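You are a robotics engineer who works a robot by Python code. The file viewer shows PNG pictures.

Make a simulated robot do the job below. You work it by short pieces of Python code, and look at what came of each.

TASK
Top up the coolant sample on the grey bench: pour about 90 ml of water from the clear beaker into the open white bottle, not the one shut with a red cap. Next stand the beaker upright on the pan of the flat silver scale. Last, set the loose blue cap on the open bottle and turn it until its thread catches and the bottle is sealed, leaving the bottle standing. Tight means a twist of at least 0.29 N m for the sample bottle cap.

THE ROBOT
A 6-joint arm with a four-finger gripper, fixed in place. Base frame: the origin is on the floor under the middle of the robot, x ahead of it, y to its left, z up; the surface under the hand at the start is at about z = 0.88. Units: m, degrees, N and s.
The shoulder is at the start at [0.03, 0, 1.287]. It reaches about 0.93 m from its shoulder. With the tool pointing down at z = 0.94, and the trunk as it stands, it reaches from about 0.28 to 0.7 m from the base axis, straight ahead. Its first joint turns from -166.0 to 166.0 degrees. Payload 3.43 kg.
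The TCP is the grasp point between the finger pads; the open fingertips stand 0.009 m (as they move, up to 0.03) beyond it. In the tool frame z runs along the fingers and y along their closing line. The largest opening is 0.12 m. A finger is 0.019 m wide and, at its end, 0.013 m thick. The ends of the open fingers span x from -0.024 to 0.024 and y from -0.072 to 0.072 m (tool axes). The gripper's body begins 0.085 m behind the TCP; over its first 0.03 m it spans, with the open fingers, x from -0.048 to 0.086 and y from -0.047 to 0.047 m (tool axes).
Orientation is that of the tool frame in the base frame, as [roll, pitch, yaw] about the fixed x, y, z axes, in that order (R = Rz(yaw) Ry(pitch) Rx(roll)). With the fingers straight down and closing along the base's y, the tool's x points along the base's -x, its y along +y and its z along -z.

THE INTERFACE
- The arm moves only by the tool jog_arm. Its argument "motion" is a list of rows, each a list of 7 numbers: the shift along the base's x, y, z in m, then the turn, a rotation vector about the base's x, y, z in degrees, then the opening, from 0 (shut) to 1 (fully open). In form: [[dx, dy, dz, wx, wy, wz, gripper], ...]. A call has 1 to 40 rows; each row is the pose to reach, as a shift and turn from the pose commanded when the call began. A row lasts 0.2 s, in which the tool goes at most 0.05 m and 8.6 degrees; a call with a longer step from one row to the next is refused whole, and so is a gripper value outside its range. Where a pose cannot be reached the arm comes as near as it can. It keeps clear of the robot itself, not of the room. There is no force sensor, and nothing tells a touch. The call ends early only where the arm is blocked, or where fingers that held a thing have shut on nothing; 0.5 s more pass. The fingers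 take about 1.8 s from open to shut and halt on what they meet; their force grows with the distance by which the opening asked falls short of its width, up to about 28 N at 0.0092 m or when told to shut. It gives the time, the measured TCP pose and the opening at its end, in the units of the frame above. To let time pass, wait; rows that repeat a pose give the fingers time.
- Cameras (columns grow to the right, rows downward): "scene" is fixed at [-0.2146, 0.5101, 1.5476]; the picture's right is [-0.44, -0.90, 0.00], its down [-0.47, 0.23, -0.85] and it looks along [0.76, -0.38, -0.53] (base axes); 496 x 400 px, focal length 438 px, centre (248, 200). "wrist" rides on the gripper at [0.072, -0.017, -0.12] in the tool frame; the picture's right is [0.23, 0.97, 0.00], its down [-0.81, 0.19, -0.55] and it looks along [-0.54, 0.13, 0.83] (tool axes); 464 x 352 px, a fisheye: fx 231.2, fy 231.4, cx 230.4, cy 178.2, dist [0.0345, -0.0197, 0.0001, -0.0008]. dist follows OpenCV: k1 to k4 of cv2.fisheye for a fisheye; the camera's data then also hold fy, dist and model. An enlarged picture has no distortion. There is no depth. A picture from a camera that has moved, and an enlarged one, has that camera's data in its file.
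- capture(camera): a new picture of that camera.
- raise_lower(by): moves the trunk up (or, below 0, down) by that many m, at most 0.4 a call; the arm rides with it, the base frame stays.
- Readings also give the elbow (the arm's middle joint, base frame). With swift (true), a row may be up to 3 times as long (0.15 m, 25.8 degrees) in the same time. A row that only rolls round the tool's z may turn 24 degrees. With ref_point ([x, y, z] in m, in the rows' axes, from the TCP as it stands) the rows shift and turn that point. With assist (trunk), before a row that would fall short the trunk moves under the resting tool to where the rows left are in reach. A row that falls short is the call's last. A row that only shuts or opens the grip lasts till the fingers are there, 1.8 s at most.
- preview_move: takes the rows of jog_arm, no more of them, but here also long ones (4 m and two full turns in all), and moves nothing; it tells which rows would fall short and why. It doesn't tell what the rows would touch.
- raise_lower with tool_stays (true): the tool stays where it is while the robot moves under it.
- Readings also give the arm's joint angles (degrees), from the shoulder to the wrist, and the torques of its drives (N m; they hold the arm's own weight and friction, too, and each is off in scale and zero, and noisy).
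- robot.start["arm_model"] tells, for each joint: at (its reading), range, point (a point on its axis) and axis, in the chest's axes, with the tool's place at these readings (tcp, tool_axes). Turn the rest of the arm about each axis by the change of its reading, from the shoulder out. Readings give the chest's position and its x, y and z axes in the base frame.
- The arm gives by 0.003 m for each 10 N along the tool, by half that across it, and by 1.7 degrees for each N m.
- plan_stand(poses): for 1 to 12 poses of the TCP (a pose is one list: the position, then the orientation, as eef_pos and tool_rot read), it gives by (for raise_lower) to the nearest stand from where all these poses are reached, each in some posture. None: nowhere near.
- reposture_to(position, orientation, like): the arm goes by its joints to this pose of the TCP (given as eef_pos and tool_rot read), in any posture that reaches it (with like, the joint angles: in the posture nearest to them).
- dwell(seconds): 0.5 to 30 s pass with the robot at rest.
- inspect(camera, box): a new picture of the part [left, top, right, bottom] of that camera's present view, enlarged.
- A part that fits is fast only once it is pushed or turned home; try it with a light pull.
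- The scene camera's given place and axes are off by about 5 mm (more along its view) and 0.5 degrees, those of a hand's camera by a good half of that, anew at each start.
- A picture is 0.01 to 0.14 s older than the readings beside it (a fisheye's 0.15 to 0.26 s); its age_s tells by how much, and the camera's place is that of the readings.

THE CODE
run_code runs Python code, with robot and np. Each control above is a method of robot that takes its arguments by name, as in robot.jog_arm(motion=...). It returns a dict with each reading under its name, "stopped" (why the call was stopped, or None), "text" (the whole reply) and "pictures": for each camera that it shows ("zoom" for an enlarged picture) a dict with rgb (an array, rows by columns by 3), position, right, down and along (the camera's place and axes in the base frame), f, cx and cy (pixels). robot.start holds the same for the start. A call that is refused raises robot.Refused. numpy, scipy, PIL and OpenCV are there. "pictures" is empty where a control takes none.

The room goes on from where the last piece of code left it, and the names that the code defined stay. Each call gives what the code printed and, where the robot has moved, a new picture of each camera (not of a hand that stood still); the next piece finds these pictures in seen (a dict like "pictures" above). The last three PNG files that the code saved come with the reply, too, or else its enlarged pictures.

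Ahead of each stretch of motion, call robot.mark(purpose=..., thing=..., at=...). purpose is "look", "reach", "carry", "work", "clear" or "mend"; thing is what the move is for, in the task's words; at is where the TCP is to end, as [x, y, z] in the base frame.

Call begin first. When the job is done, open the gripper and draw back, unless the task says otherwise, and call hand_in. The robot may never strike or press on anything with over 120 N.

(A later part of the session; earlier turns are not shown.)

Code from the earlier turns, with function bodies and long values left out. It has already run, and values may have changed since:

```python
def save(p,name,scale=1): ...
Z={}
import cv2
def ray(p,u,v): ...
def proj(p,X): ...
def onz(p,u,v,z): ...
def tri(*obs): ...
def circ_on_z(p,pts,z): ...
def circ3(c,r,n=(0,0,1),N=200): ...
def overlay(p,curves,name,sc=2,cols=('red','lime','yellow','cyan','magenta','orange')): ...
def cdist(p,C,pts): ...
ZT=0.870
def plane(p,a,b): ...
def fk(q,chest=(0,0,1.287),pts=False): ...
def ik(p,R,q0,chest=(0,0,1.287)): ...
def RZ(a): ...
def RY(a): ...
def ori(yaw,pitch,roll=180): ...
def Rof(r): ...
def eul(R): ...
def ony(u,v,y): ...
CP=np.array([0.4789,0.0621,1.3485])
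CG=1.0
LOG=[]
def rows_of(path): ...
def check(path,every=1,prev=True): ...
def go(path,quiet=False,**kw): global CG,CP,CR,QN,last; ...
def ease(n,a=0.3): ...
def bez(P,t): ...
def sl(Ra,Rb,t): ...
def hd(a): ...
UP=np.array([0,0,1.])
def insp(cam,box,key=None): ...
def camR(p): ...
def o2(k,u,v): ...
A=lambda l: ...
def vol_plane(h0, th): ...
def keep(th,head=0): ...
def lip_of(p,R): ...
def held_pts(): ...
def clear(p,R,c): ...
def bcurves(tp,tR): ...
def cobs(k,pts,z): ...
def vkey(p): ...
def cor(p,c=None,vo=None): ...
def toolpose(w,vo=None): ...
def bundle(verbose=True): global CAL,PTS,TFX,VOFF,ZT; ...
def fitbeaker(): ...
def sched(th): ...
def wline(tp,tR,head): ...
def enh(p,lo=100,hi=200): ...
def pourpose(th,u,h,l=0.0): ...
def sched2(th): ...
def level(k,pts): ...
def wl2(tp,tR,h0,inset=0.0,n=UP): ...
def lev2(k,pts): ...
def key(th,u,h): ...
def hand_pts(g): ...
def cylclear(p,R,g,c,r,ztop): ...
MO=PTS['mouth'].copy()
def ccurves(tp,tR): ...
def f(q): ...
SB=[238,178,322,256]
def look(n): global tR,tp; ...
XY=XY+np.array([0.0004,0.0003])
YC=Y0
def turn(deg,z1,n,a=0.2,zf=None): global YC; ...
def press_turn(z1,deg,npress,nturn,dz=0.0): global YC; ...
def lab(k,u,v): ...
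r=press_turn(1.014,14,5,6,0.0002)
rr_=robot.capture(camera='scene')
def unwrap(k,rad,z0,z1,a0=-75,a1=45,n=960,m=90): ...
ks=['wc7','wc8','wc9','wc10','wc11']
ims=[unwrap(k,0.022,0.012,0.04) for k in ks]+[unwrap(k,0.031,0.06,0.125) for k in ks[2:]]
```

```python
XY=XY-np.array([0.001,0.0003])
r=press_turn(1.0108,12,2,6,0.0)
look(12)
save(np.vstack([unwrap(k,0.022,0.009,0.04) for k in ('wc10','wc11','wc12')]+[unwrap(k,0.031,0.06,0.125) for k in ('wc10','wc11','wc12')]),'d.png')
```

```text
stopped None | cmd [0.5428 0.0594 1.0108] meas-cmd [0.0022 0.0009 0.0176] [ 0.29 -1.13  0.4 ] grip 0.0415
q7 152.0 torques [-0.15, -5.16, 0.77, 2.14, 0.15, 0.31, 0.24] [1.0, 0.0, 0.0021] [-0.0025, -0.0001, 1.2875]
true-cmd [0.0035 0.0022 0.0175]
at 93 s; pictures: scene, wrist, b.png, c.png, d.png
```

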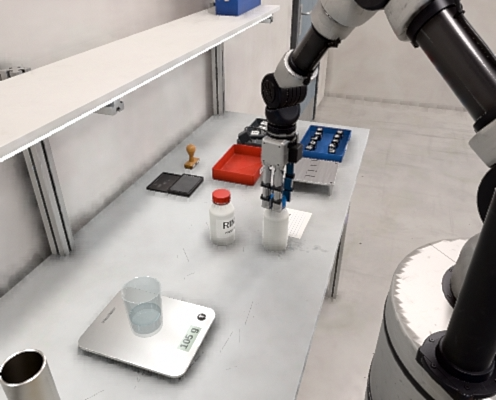

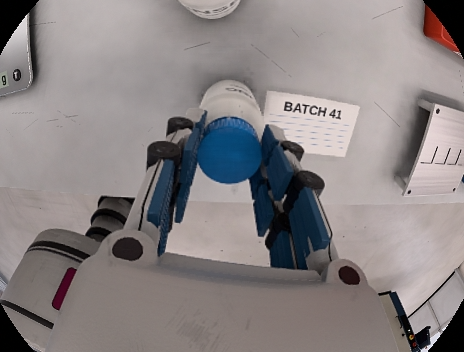

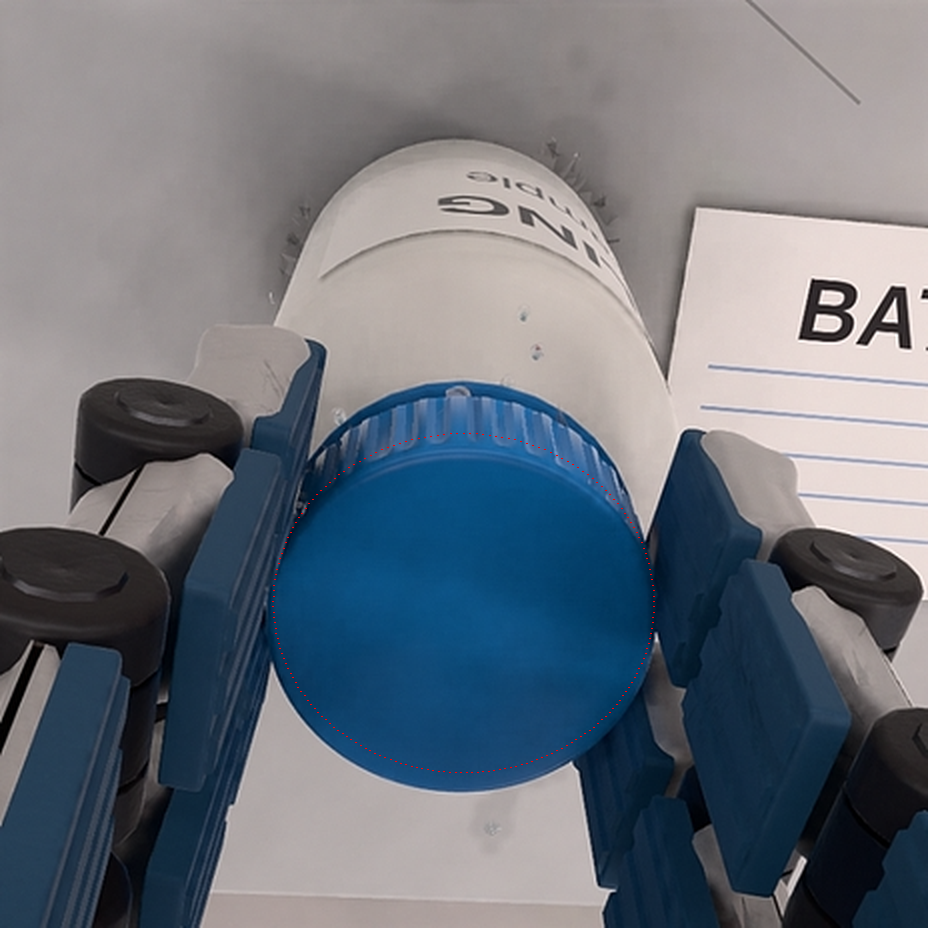

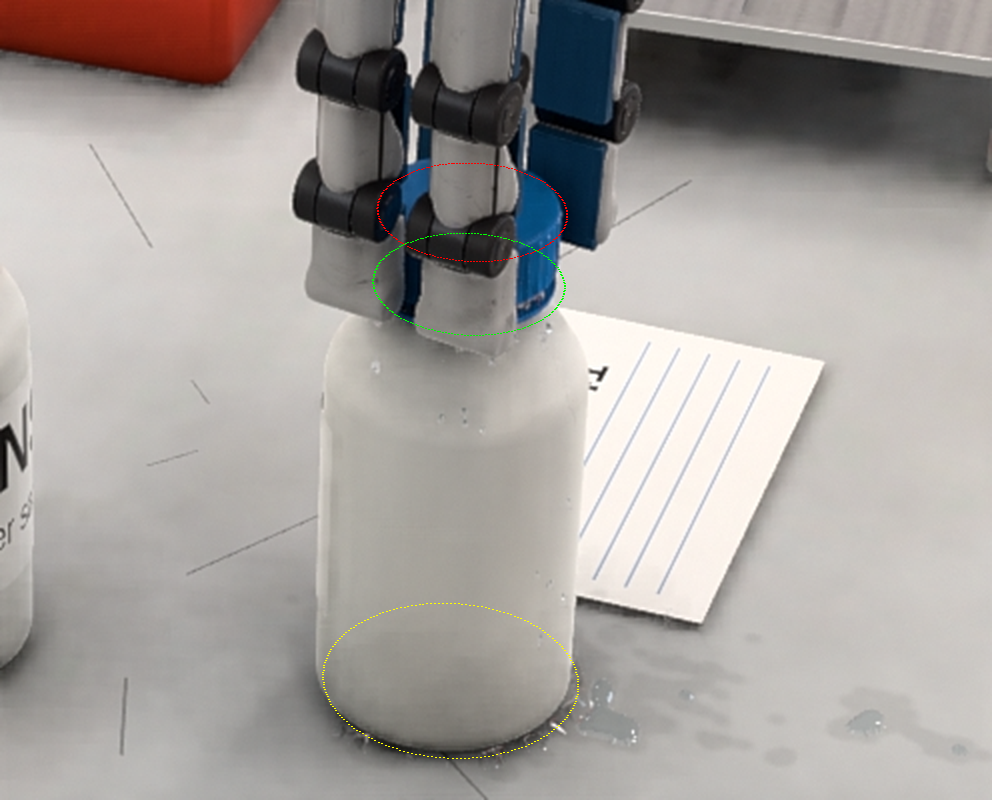

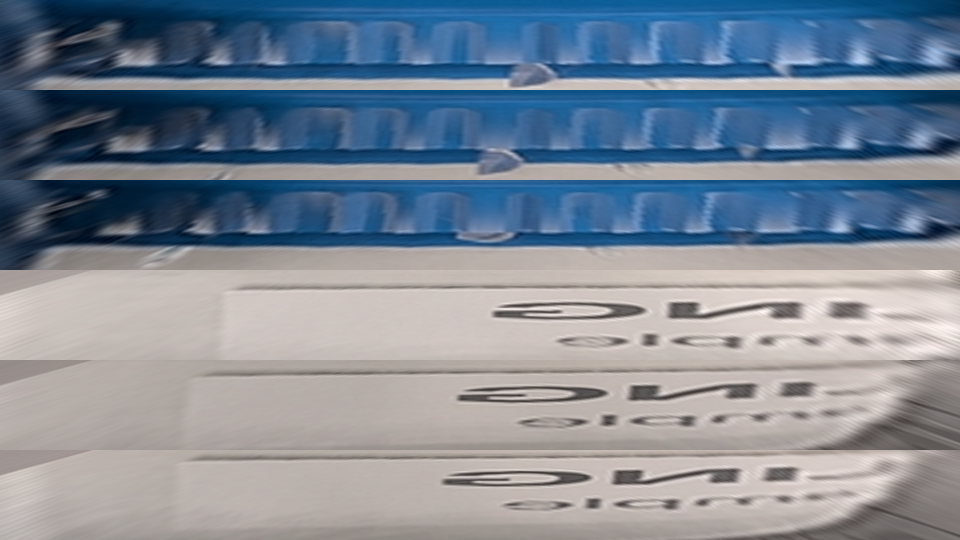

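```python
c,sd=circ_on_z(cor(Z['sc12']),A([(317,675),(335,712),(385,742),(445,752),(505,744),(550,720),(574,685)]),ZT+0.002)
c0,sd0=circ_on_z(cor(Z['sc7']),A([(322,675),(340,714),(390,744),(450,754),(510,746),(556,722),(580,685)]),ZT+0.002)
BOT=MO[:2]+c[:2]-c0[:2];print(BOT)
XY=BOT-np.array([0.0009,0.0005])
top=np.r_[XY,1.0495]
robot.mark(purpose='mend',thing='blue cap: shift the fingertips onto its top to tighten it',at=[float(v) for v in top])
p0=CP.copy();p1=np.r_[XY,1.0280];R0_=ori(YC,90,0)
path=[(p0+(p1-p0)*t,R0_,0.0) for t in ease(4,0.4)]+[(p1,R0_,0.44)]
path+=[(p1+(top-p1)*t,ori(YC+22*t,90,0),0.44) for t in ease(5,0.35)]
YC+=22
path+=[(top,ori(YC,90,0),0.028/0.12)]
r=go(path)
look(13)
save(insp('scene',[250,178,306,223],'tips'),'d.png',2)
```

```text
[0.5462 0.0609]
time_s: 96.8
eef_pos: [0.5459, 0.0615, 1.0508]
tool_rot: [179.9, -0.2, 56.1]
grip_width: 0.0277
joint angles: [-6.6, 44.0, 0.0, 93.8, 0.1, 42.0, 130.5]
joint torques: [-0.13, -22.9, 0.73, -6.76, 0.06, 0.07, -0.02]
elbow: [0.3019, 0.0294, 1.5157]
joints allow a turn about the tool's z of: [40.0, -300.0]
trunk travel left (down, up): [-0.198, 0.242]
chest position: [-0.0003, -0.0003, 1.2883]
chest axes: [[1.0, 0.0, 0.0], [0.0, 1.0, 0.0], [0.0, 0.0, 1.0]]
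stopped None | cmd [0.5453 0.0604 1.0495] meas-cmd [0.0006 0.0011 0.0013] [ 0.11 -0.19  0.1 ] grip 0.0277
true-cmd [0.0008 0.0014 0.0009]
at 97 s; pictures: scene, wrist, b.png, c.png, d.png
```

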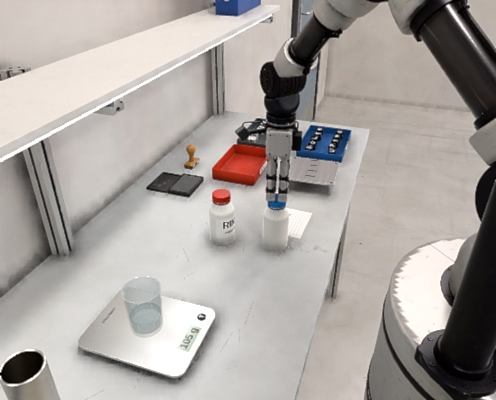

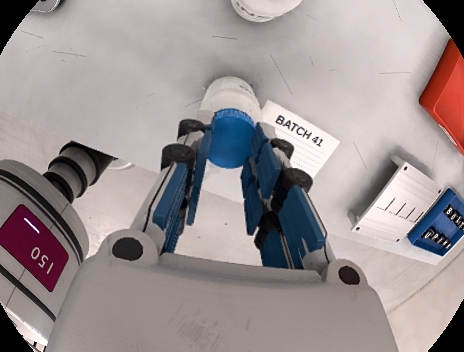

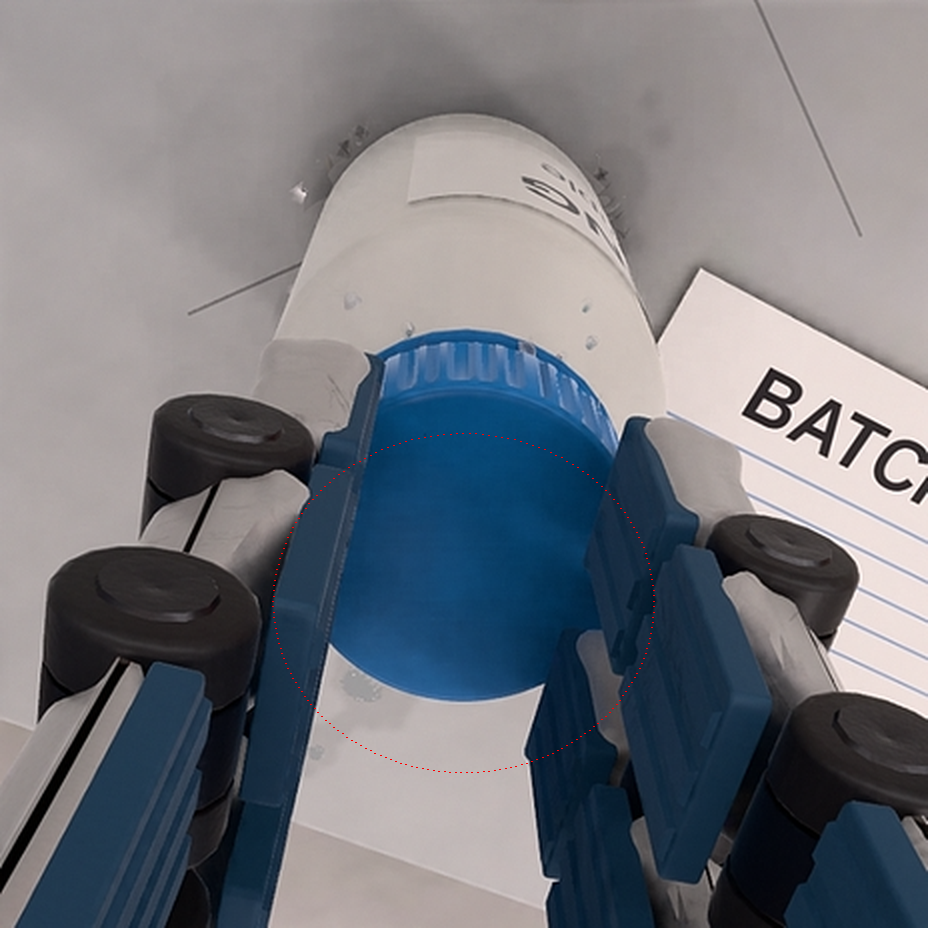

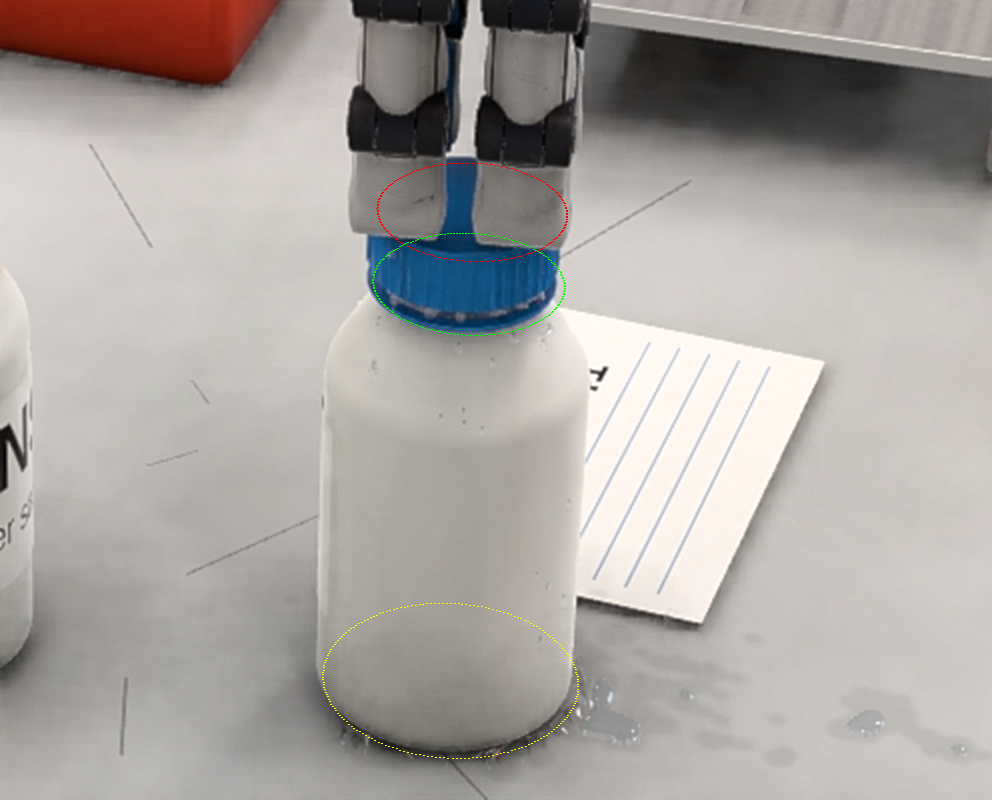

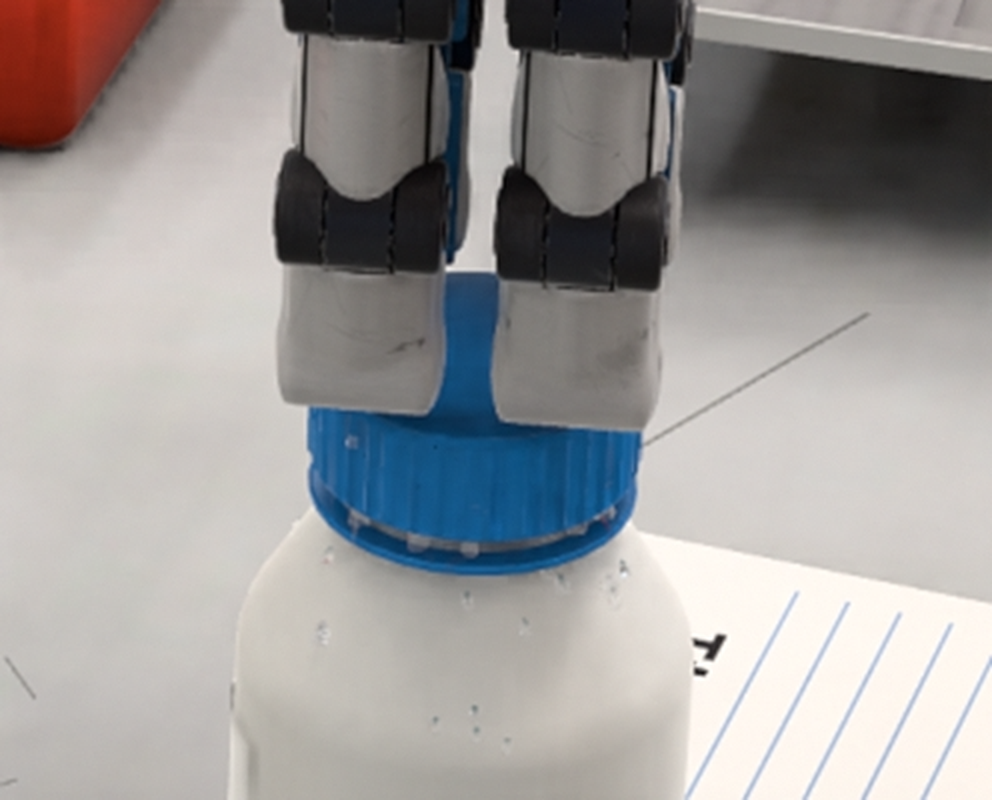

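```python
c,sd=circ_on_z(cor(Z['wc13']),A([(380,398),(420,384),(465,379),(515,386),(570,413),(610,455),(335,648),(380,682),(425,698),(470,701),(510,696),(538,688)]),1.0156)
tp,tR=toolpose(Z['wc13']);d=c[:2]-(tp+tR[:,2]*0.03)[:2];print(c,sd,'cap - tips',d);assert np.linalg.norm(d)<0.003
XY0=CP[:2]+d*0.8;ZC=1.0445;comp=np.array([-0.0026,-0.0008]);DEF=0.025
robot.mark(purpose='work',thing='tighten the blue cap on the white bottle',at=[float(c[0]),float(c[1]),1.045])
G=CG
def pz(z):return np.r_[XY0+comp*max(0,ZC-z)/DEF,z]
z0=CP[2]
path=[(pz(z0+(ZC-DEF-z0)*t),ori(YC,90,0),G) for t in ease(9,0.35)]
path+=[(pz(ZC-DEF),ori(YC-14*t,90,0),G) for t in ease(6,0.25)]
r=go(path);YC-=14
look(14)
save(np.vstack([unwrap('wc13',0.022,0.031,0.06),unwrap('wc14',0.022,0.026,0.055),unwrap('wc13',0.031,0.08,0.145),unwrap('wc14',0.031,0.075,0.14)]),'d.png')
```

```text
[0.5462 0.0611 0.0219] 0.0001230885728811732 cap - tips [-0.     -0.0007]
time_s: 100.1
eef_pos: [0.5455, 0.06, 1.0441]
tool_rot: [179.3, -0.8, 43.1]
grip_width: 0.0293
joint angles: [-6.6, 44.8, 0.0, 93.8, 0.0, 40.6, 143.5]
joint torques: [0.22, 3.8, 0.73, 6.11, 0.23, -0.12, 0.39]
elbow: [0.3049, 0.03, 1.5122]
joints allow a turn about the tool's z of: [20.0, -310.0]
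trunk travel left (down, up): [-0.198, 0.242]
chest position: [-0.003, 0.0001, 1.2877]
chest axes: [[1.0, 0.0, 0.0032], [0.0, 1.0, 0.0003], [-0.0032, -0.0003, 1.0]]
stopped None | cmd [0.5427 0.059  1.0195] meas-cmd [0.0028 0.001  0.0246] [ 0.03 -1.06  1.1 ] grip 0.0293
true-cmd [0.0053 0.0031 0.0259]
at 100 s; pictures: scene, wrist, b.png, c.png, d.png
```

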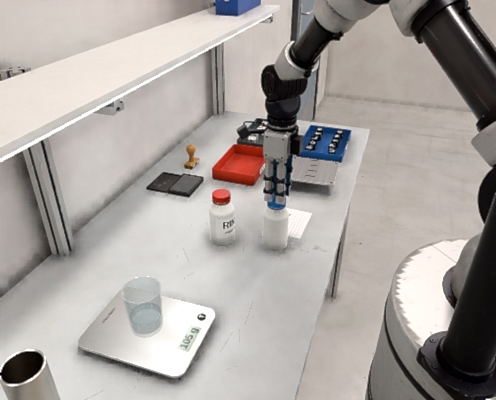

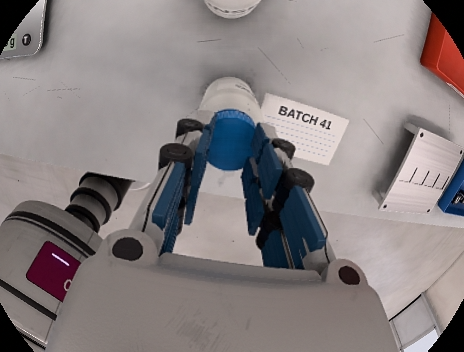

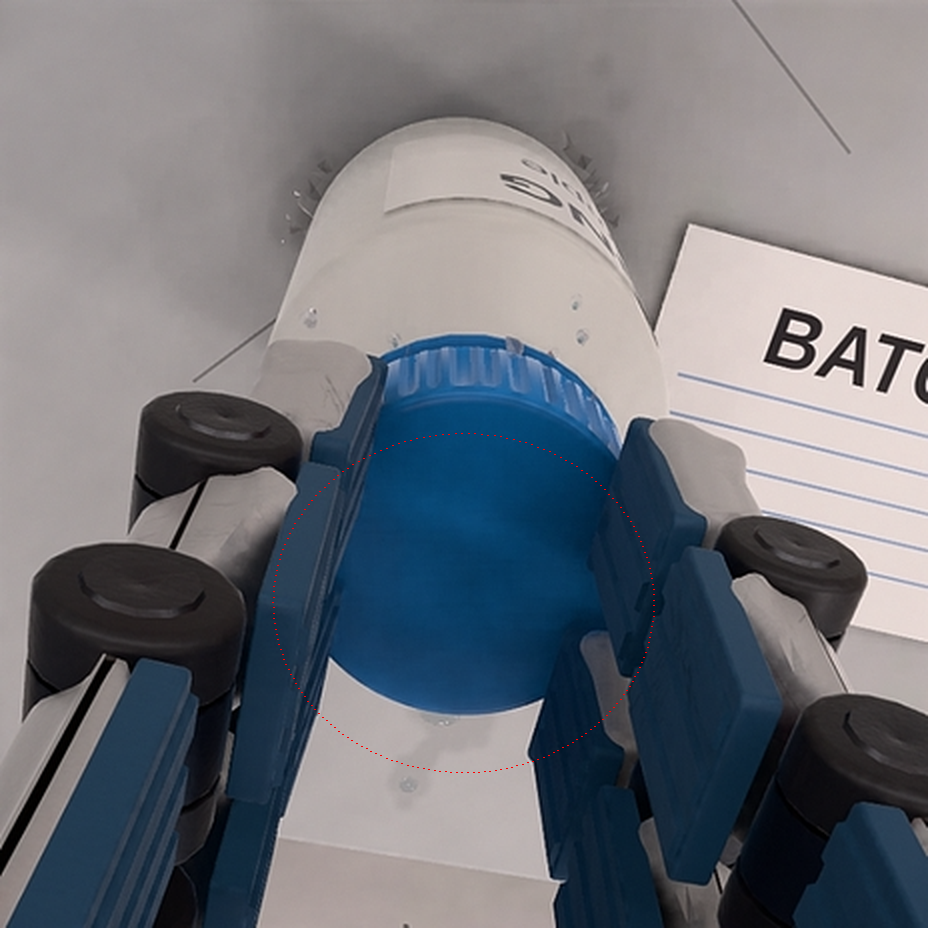

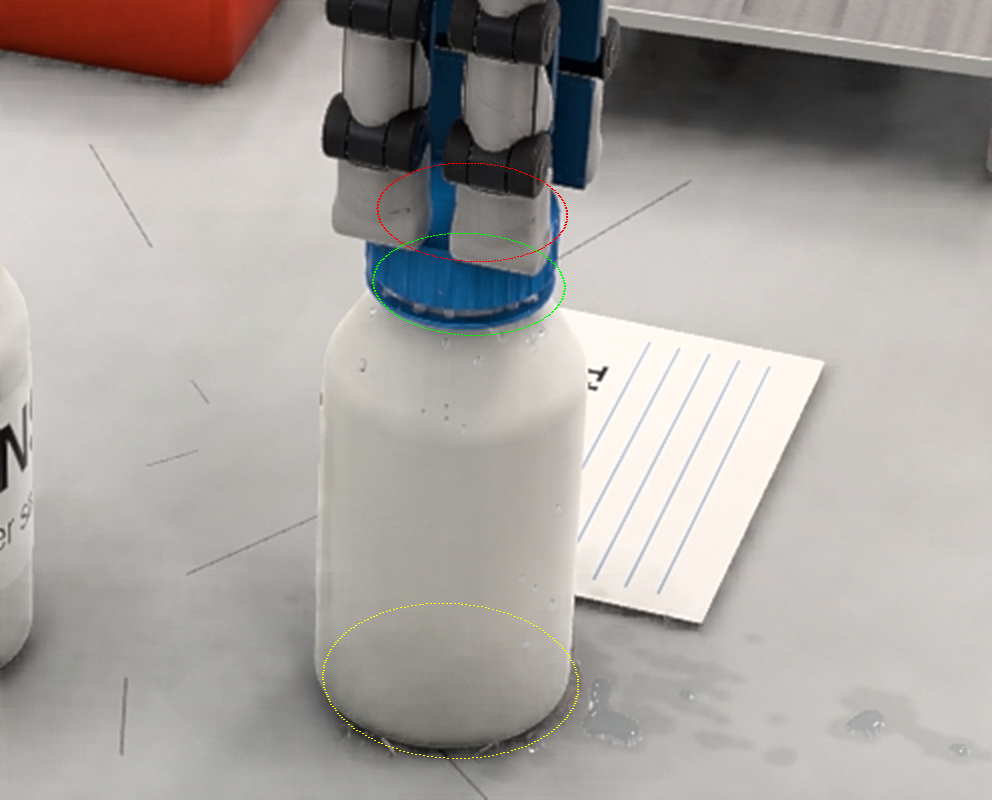

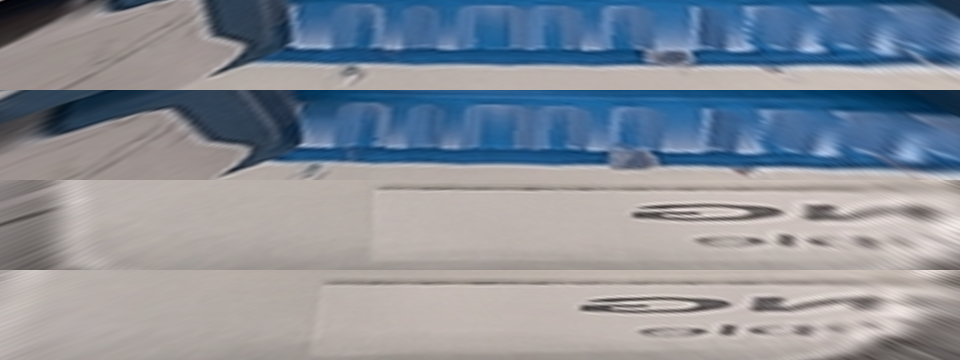

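```python
def azim(k,u,v,c,R=0.0308):
    o,d=ray(cor(Z[k]),u/2,v/2);e=o[:2]-c[:2];a=d[:2]@d[:2];b=e@d[:2];t=(-b-np.sqrt(b*b-a*(e@e-R*R)))/a;X=o+t*d
    return np.degrees(np.arctan2(X[1]-c[1],X[0]-c[0])),X[2]
a0=azim('bottle6',504,442,MO);print(a0,azim('wc13',408,203,c))
tp,tR=toolpose(Z['wc14']);a1=azim('wc14',385,213,tp+tR[:,2]*0.04);print(a1)
c1,sd=circ_on_z(cor(Z['sc14']),A([(315,672),(333,709),(383,739),(443,749),(503,741),(548,717),(572,682)]),ZT+0.002)
BOT=MO[:2]+c1[:2]-c0[:2];print(BOT,a0[0]-a1[0])
```

```text
(np.float64(150.4086719546426), np.float64(0.9605302210322755)) (np.float64(84.81174491644417), np.float64(0.9591752202549083))
(np.float64(76.54978035539251), np.float64(0.9582295771623667))
[0.5474 0.0607] 73.8588915992501
at 100 s; pictures: none, as the robot has not moved
```

```python
XY=BOT-np.array([0.0008,0.0007]);body=np.r_[XY,0.970]
robot.mark(purpose='mend',thing='white bottle: turn it back as it stood',at=[float(v) for v in body])
p0=CP.copy();p1=np.r_[XY,1.0485];R_=ori(YC,90,0)
path=[(p0+(p1-p0)*t,R_,G) for t in ease(6,0.35)]+[(p1,R_,0.70)]
r=go(path,True);assert r['grip_width']>0.078 and not r['stopped']
path=[(p1+(body-p1)*t,R_,0.70) for t in ease(6,0.35)]+[(body,R_,0.056/0.12)]
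r=go(path)
save(insp('scene',SB,'sc15'),'c.png',2)
```

```text
stopped None | cmd [0.5466 0.06   1.0485] meas-cmd [-0.0014 -0.0005  0.0001] [0.07 0.07 0.1 ] grip 0.084
time_s: 104.5
eef_pos: [0.5476, 0.0603, 0.9707]
tool_rot: [-179.9, 0.0, 42.1]
grip_width: 0.0595
joint angles: [-6.6, 53.6, 0.0, 91.9, 0.1, 34.6, 144.4]
joint torques: [-0.17, -24.33, 0.68, -5.8, 0.0, 0.12, -0.01]
elbow: [0.3377, 0.0356, 1.466]
joints allow a turn about the tool's z of: [20.0, -310.0]
trunk travel left (down, up): [-0.198, 0.242]
chest position: [-0.0001, -0.0005, 1.2872]
chest axes: [[1.0, 0.0, 0.0], [0.0, 1.0, 0.0], [0.0, 0.0, 1.0]]
stopped None | cmd [0.5466 0.06   0.97  ] meas-cmd [0.001  0.0003 0.0007] [0.07 0.07 0.1 ] grip 0.0595
at 105 s; pictures: scene, wrist, c.png
```

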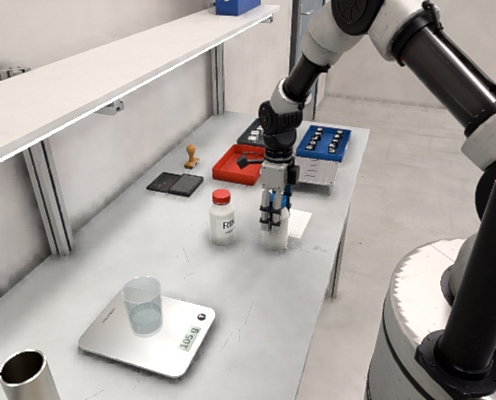

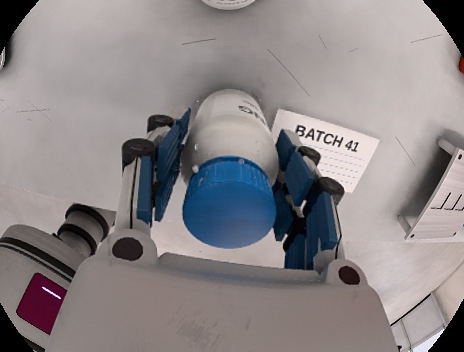

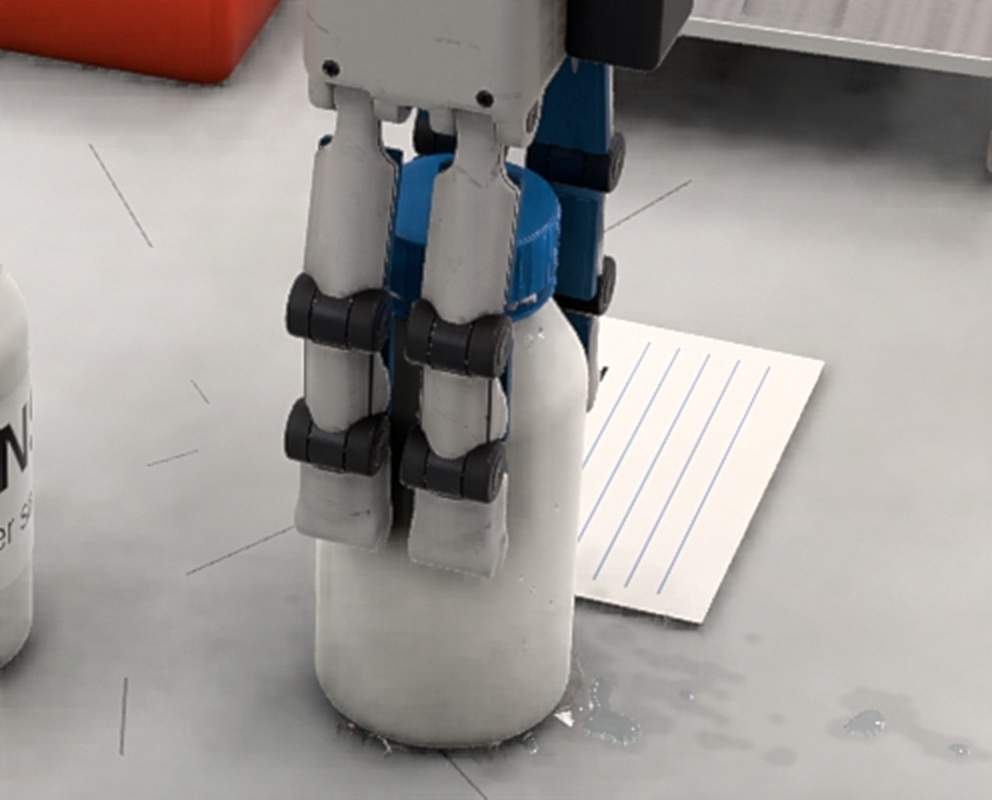

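```python
path=[(body,ori(YC+73*t,90,0),CG) for t in ease(9,0.3)]
r=go(path,True);YC+=73
end=np.array([0.52,0.055,1.19])
robot.mark(purpose='clear',thing='sealed white bottle',at=[float(v) for v in end])
R_=ori(YC,90,0)
path=[(body,R_,0.75)]+[(bez([body,body+UP*0.1,body+UP*0.17,end],t),R_,0.75+0.25*t) for t in ease(9,0.35)]
r=go(path)
p=insp('scene',[195,175,325,268],'fin1');save(p,'b.png',2)
save(insp('scene',[70,260,230,385],'fin2'),'c.png',1.5)
u,v=proj(cor(robot.capture(camera='wrist')['pictures']['wrist']),[*BOT,0.92])[0]
save(insp('wrist',[int(u-80),int(max(0,v-80)),int(u+80),int(v+80)],'fin3'),'d.png',2)
```

```text
stopped None | cmd [0.5466 0.06   0.97  ] meas-cmd [ 0.0009 -0.0003  0.0008] [-0.09 -0.04  0.  ] grip 0.059
time_s: 109.6
eef_pos: [0.5191, 0.0543, 1.1904]
tool_rot: [179.9, -0.1, 115.1]
grip_width: 0.1196
joint angles: [-6.3, 27.5, 0.0, 95.0, 0.2, 57.4, 71.2]
joint torques: [0.13, -19.65, 0.68, -8.36, 0.05, 0.21, -0.05]
elbow: [0.2256, 0.0186, 1.5844]
joints allow a turn about the tool's z of: [100.0, -240.0]
trunk travel left (down, up): [-0.198, 0.242]
chest position: [-0.0001, -0.0006, 1.2871]
chest axes: [[1.0, 0.0, 0.0], [0.0, 1.0, 0.0001], [0.0, -0.0001, 1.0]]
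stopped None | cmd [0.52  0.055 1.19 ] meas-cmd [-0.0009 -0.0007  0.0004] [ 0.13 -0.05  0.1 ] grip 0.1196
at 110 s; pictures: scene, wrist, b.png, c.png, d.png
```

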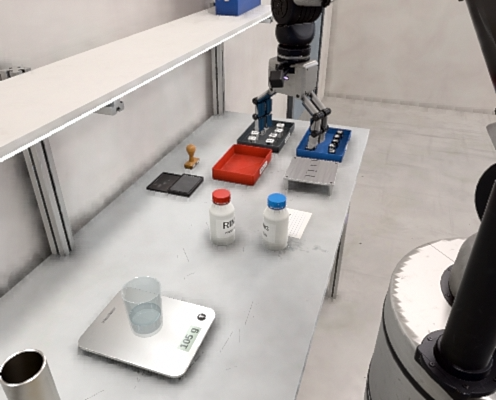

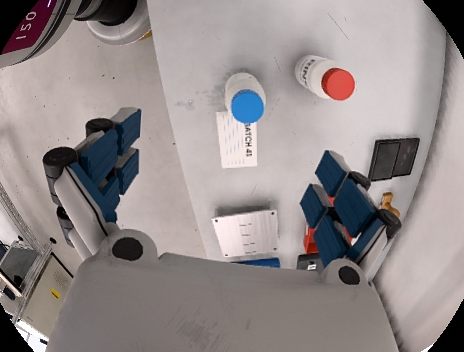

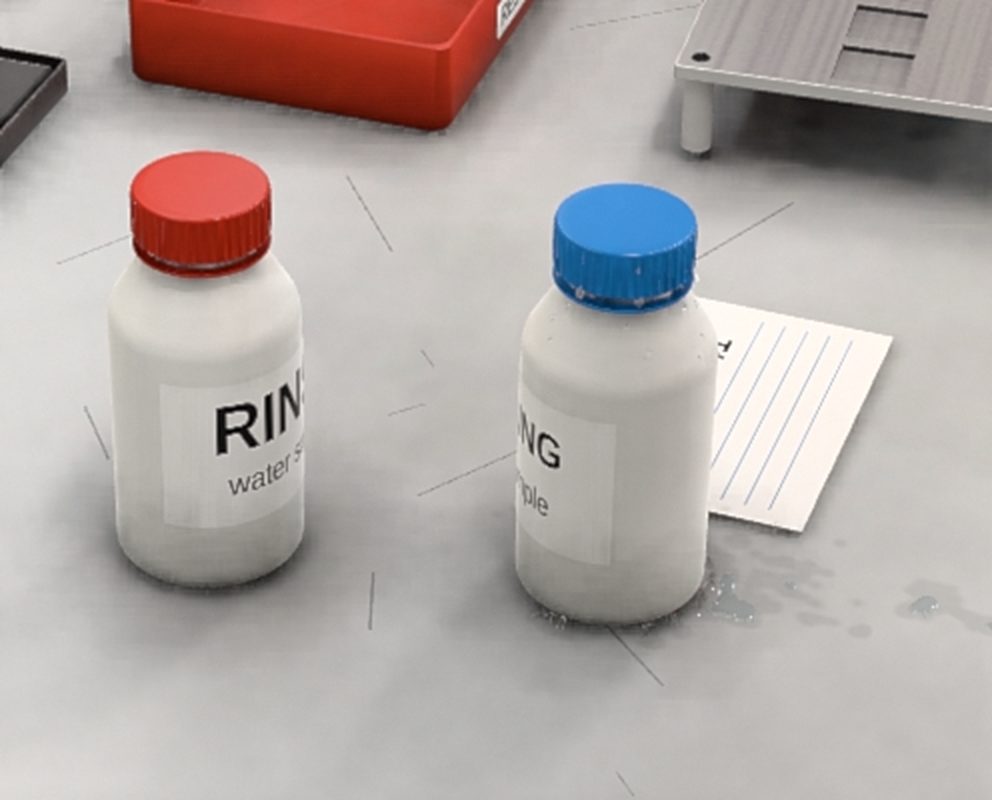

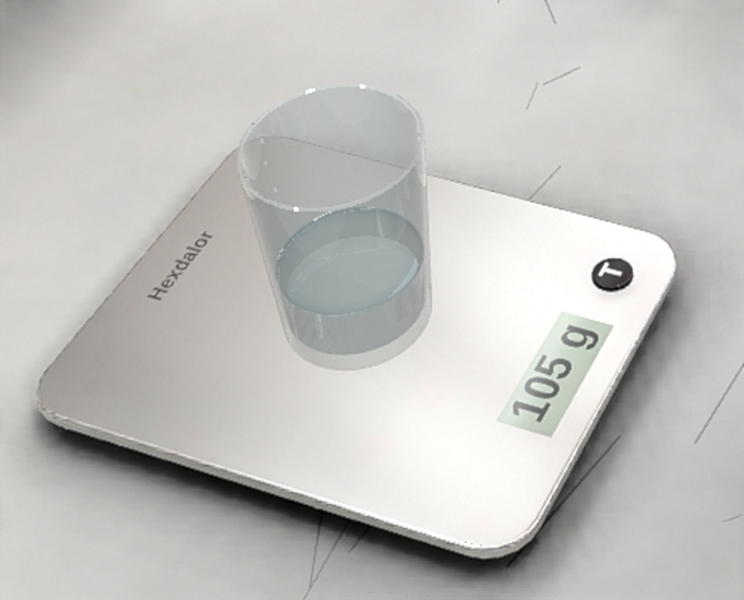

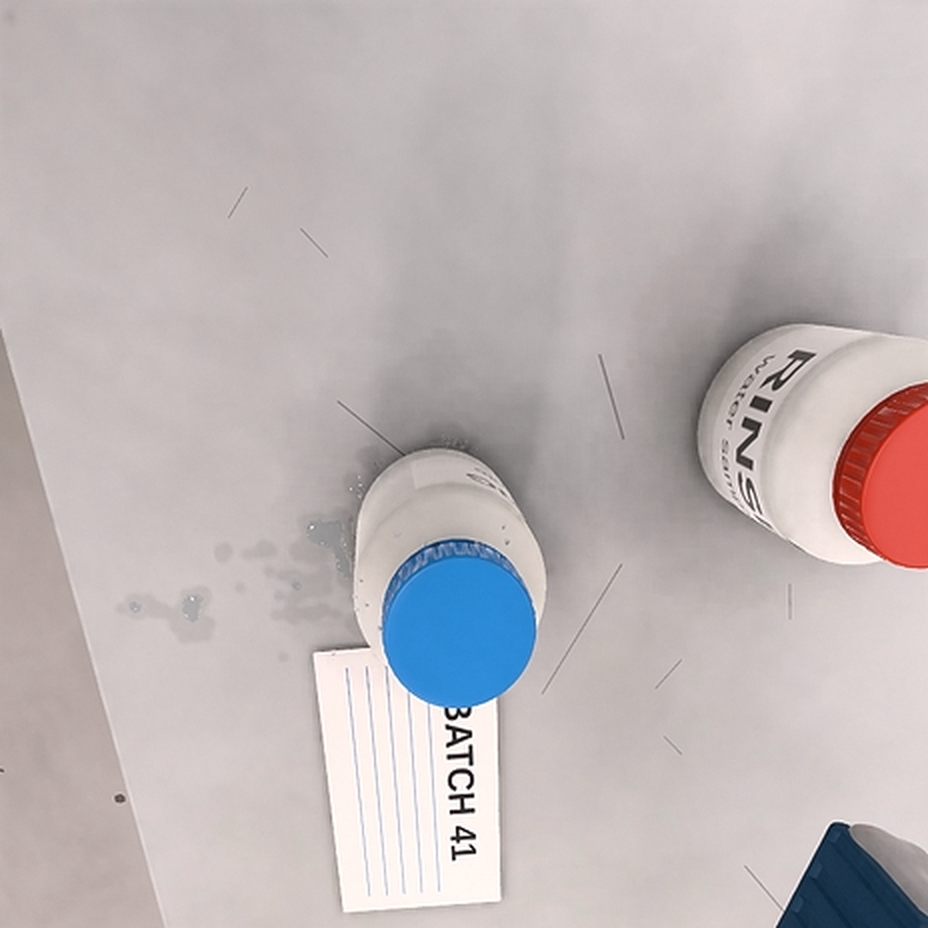

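Request:
hand_in()

```text
Handed in.
```

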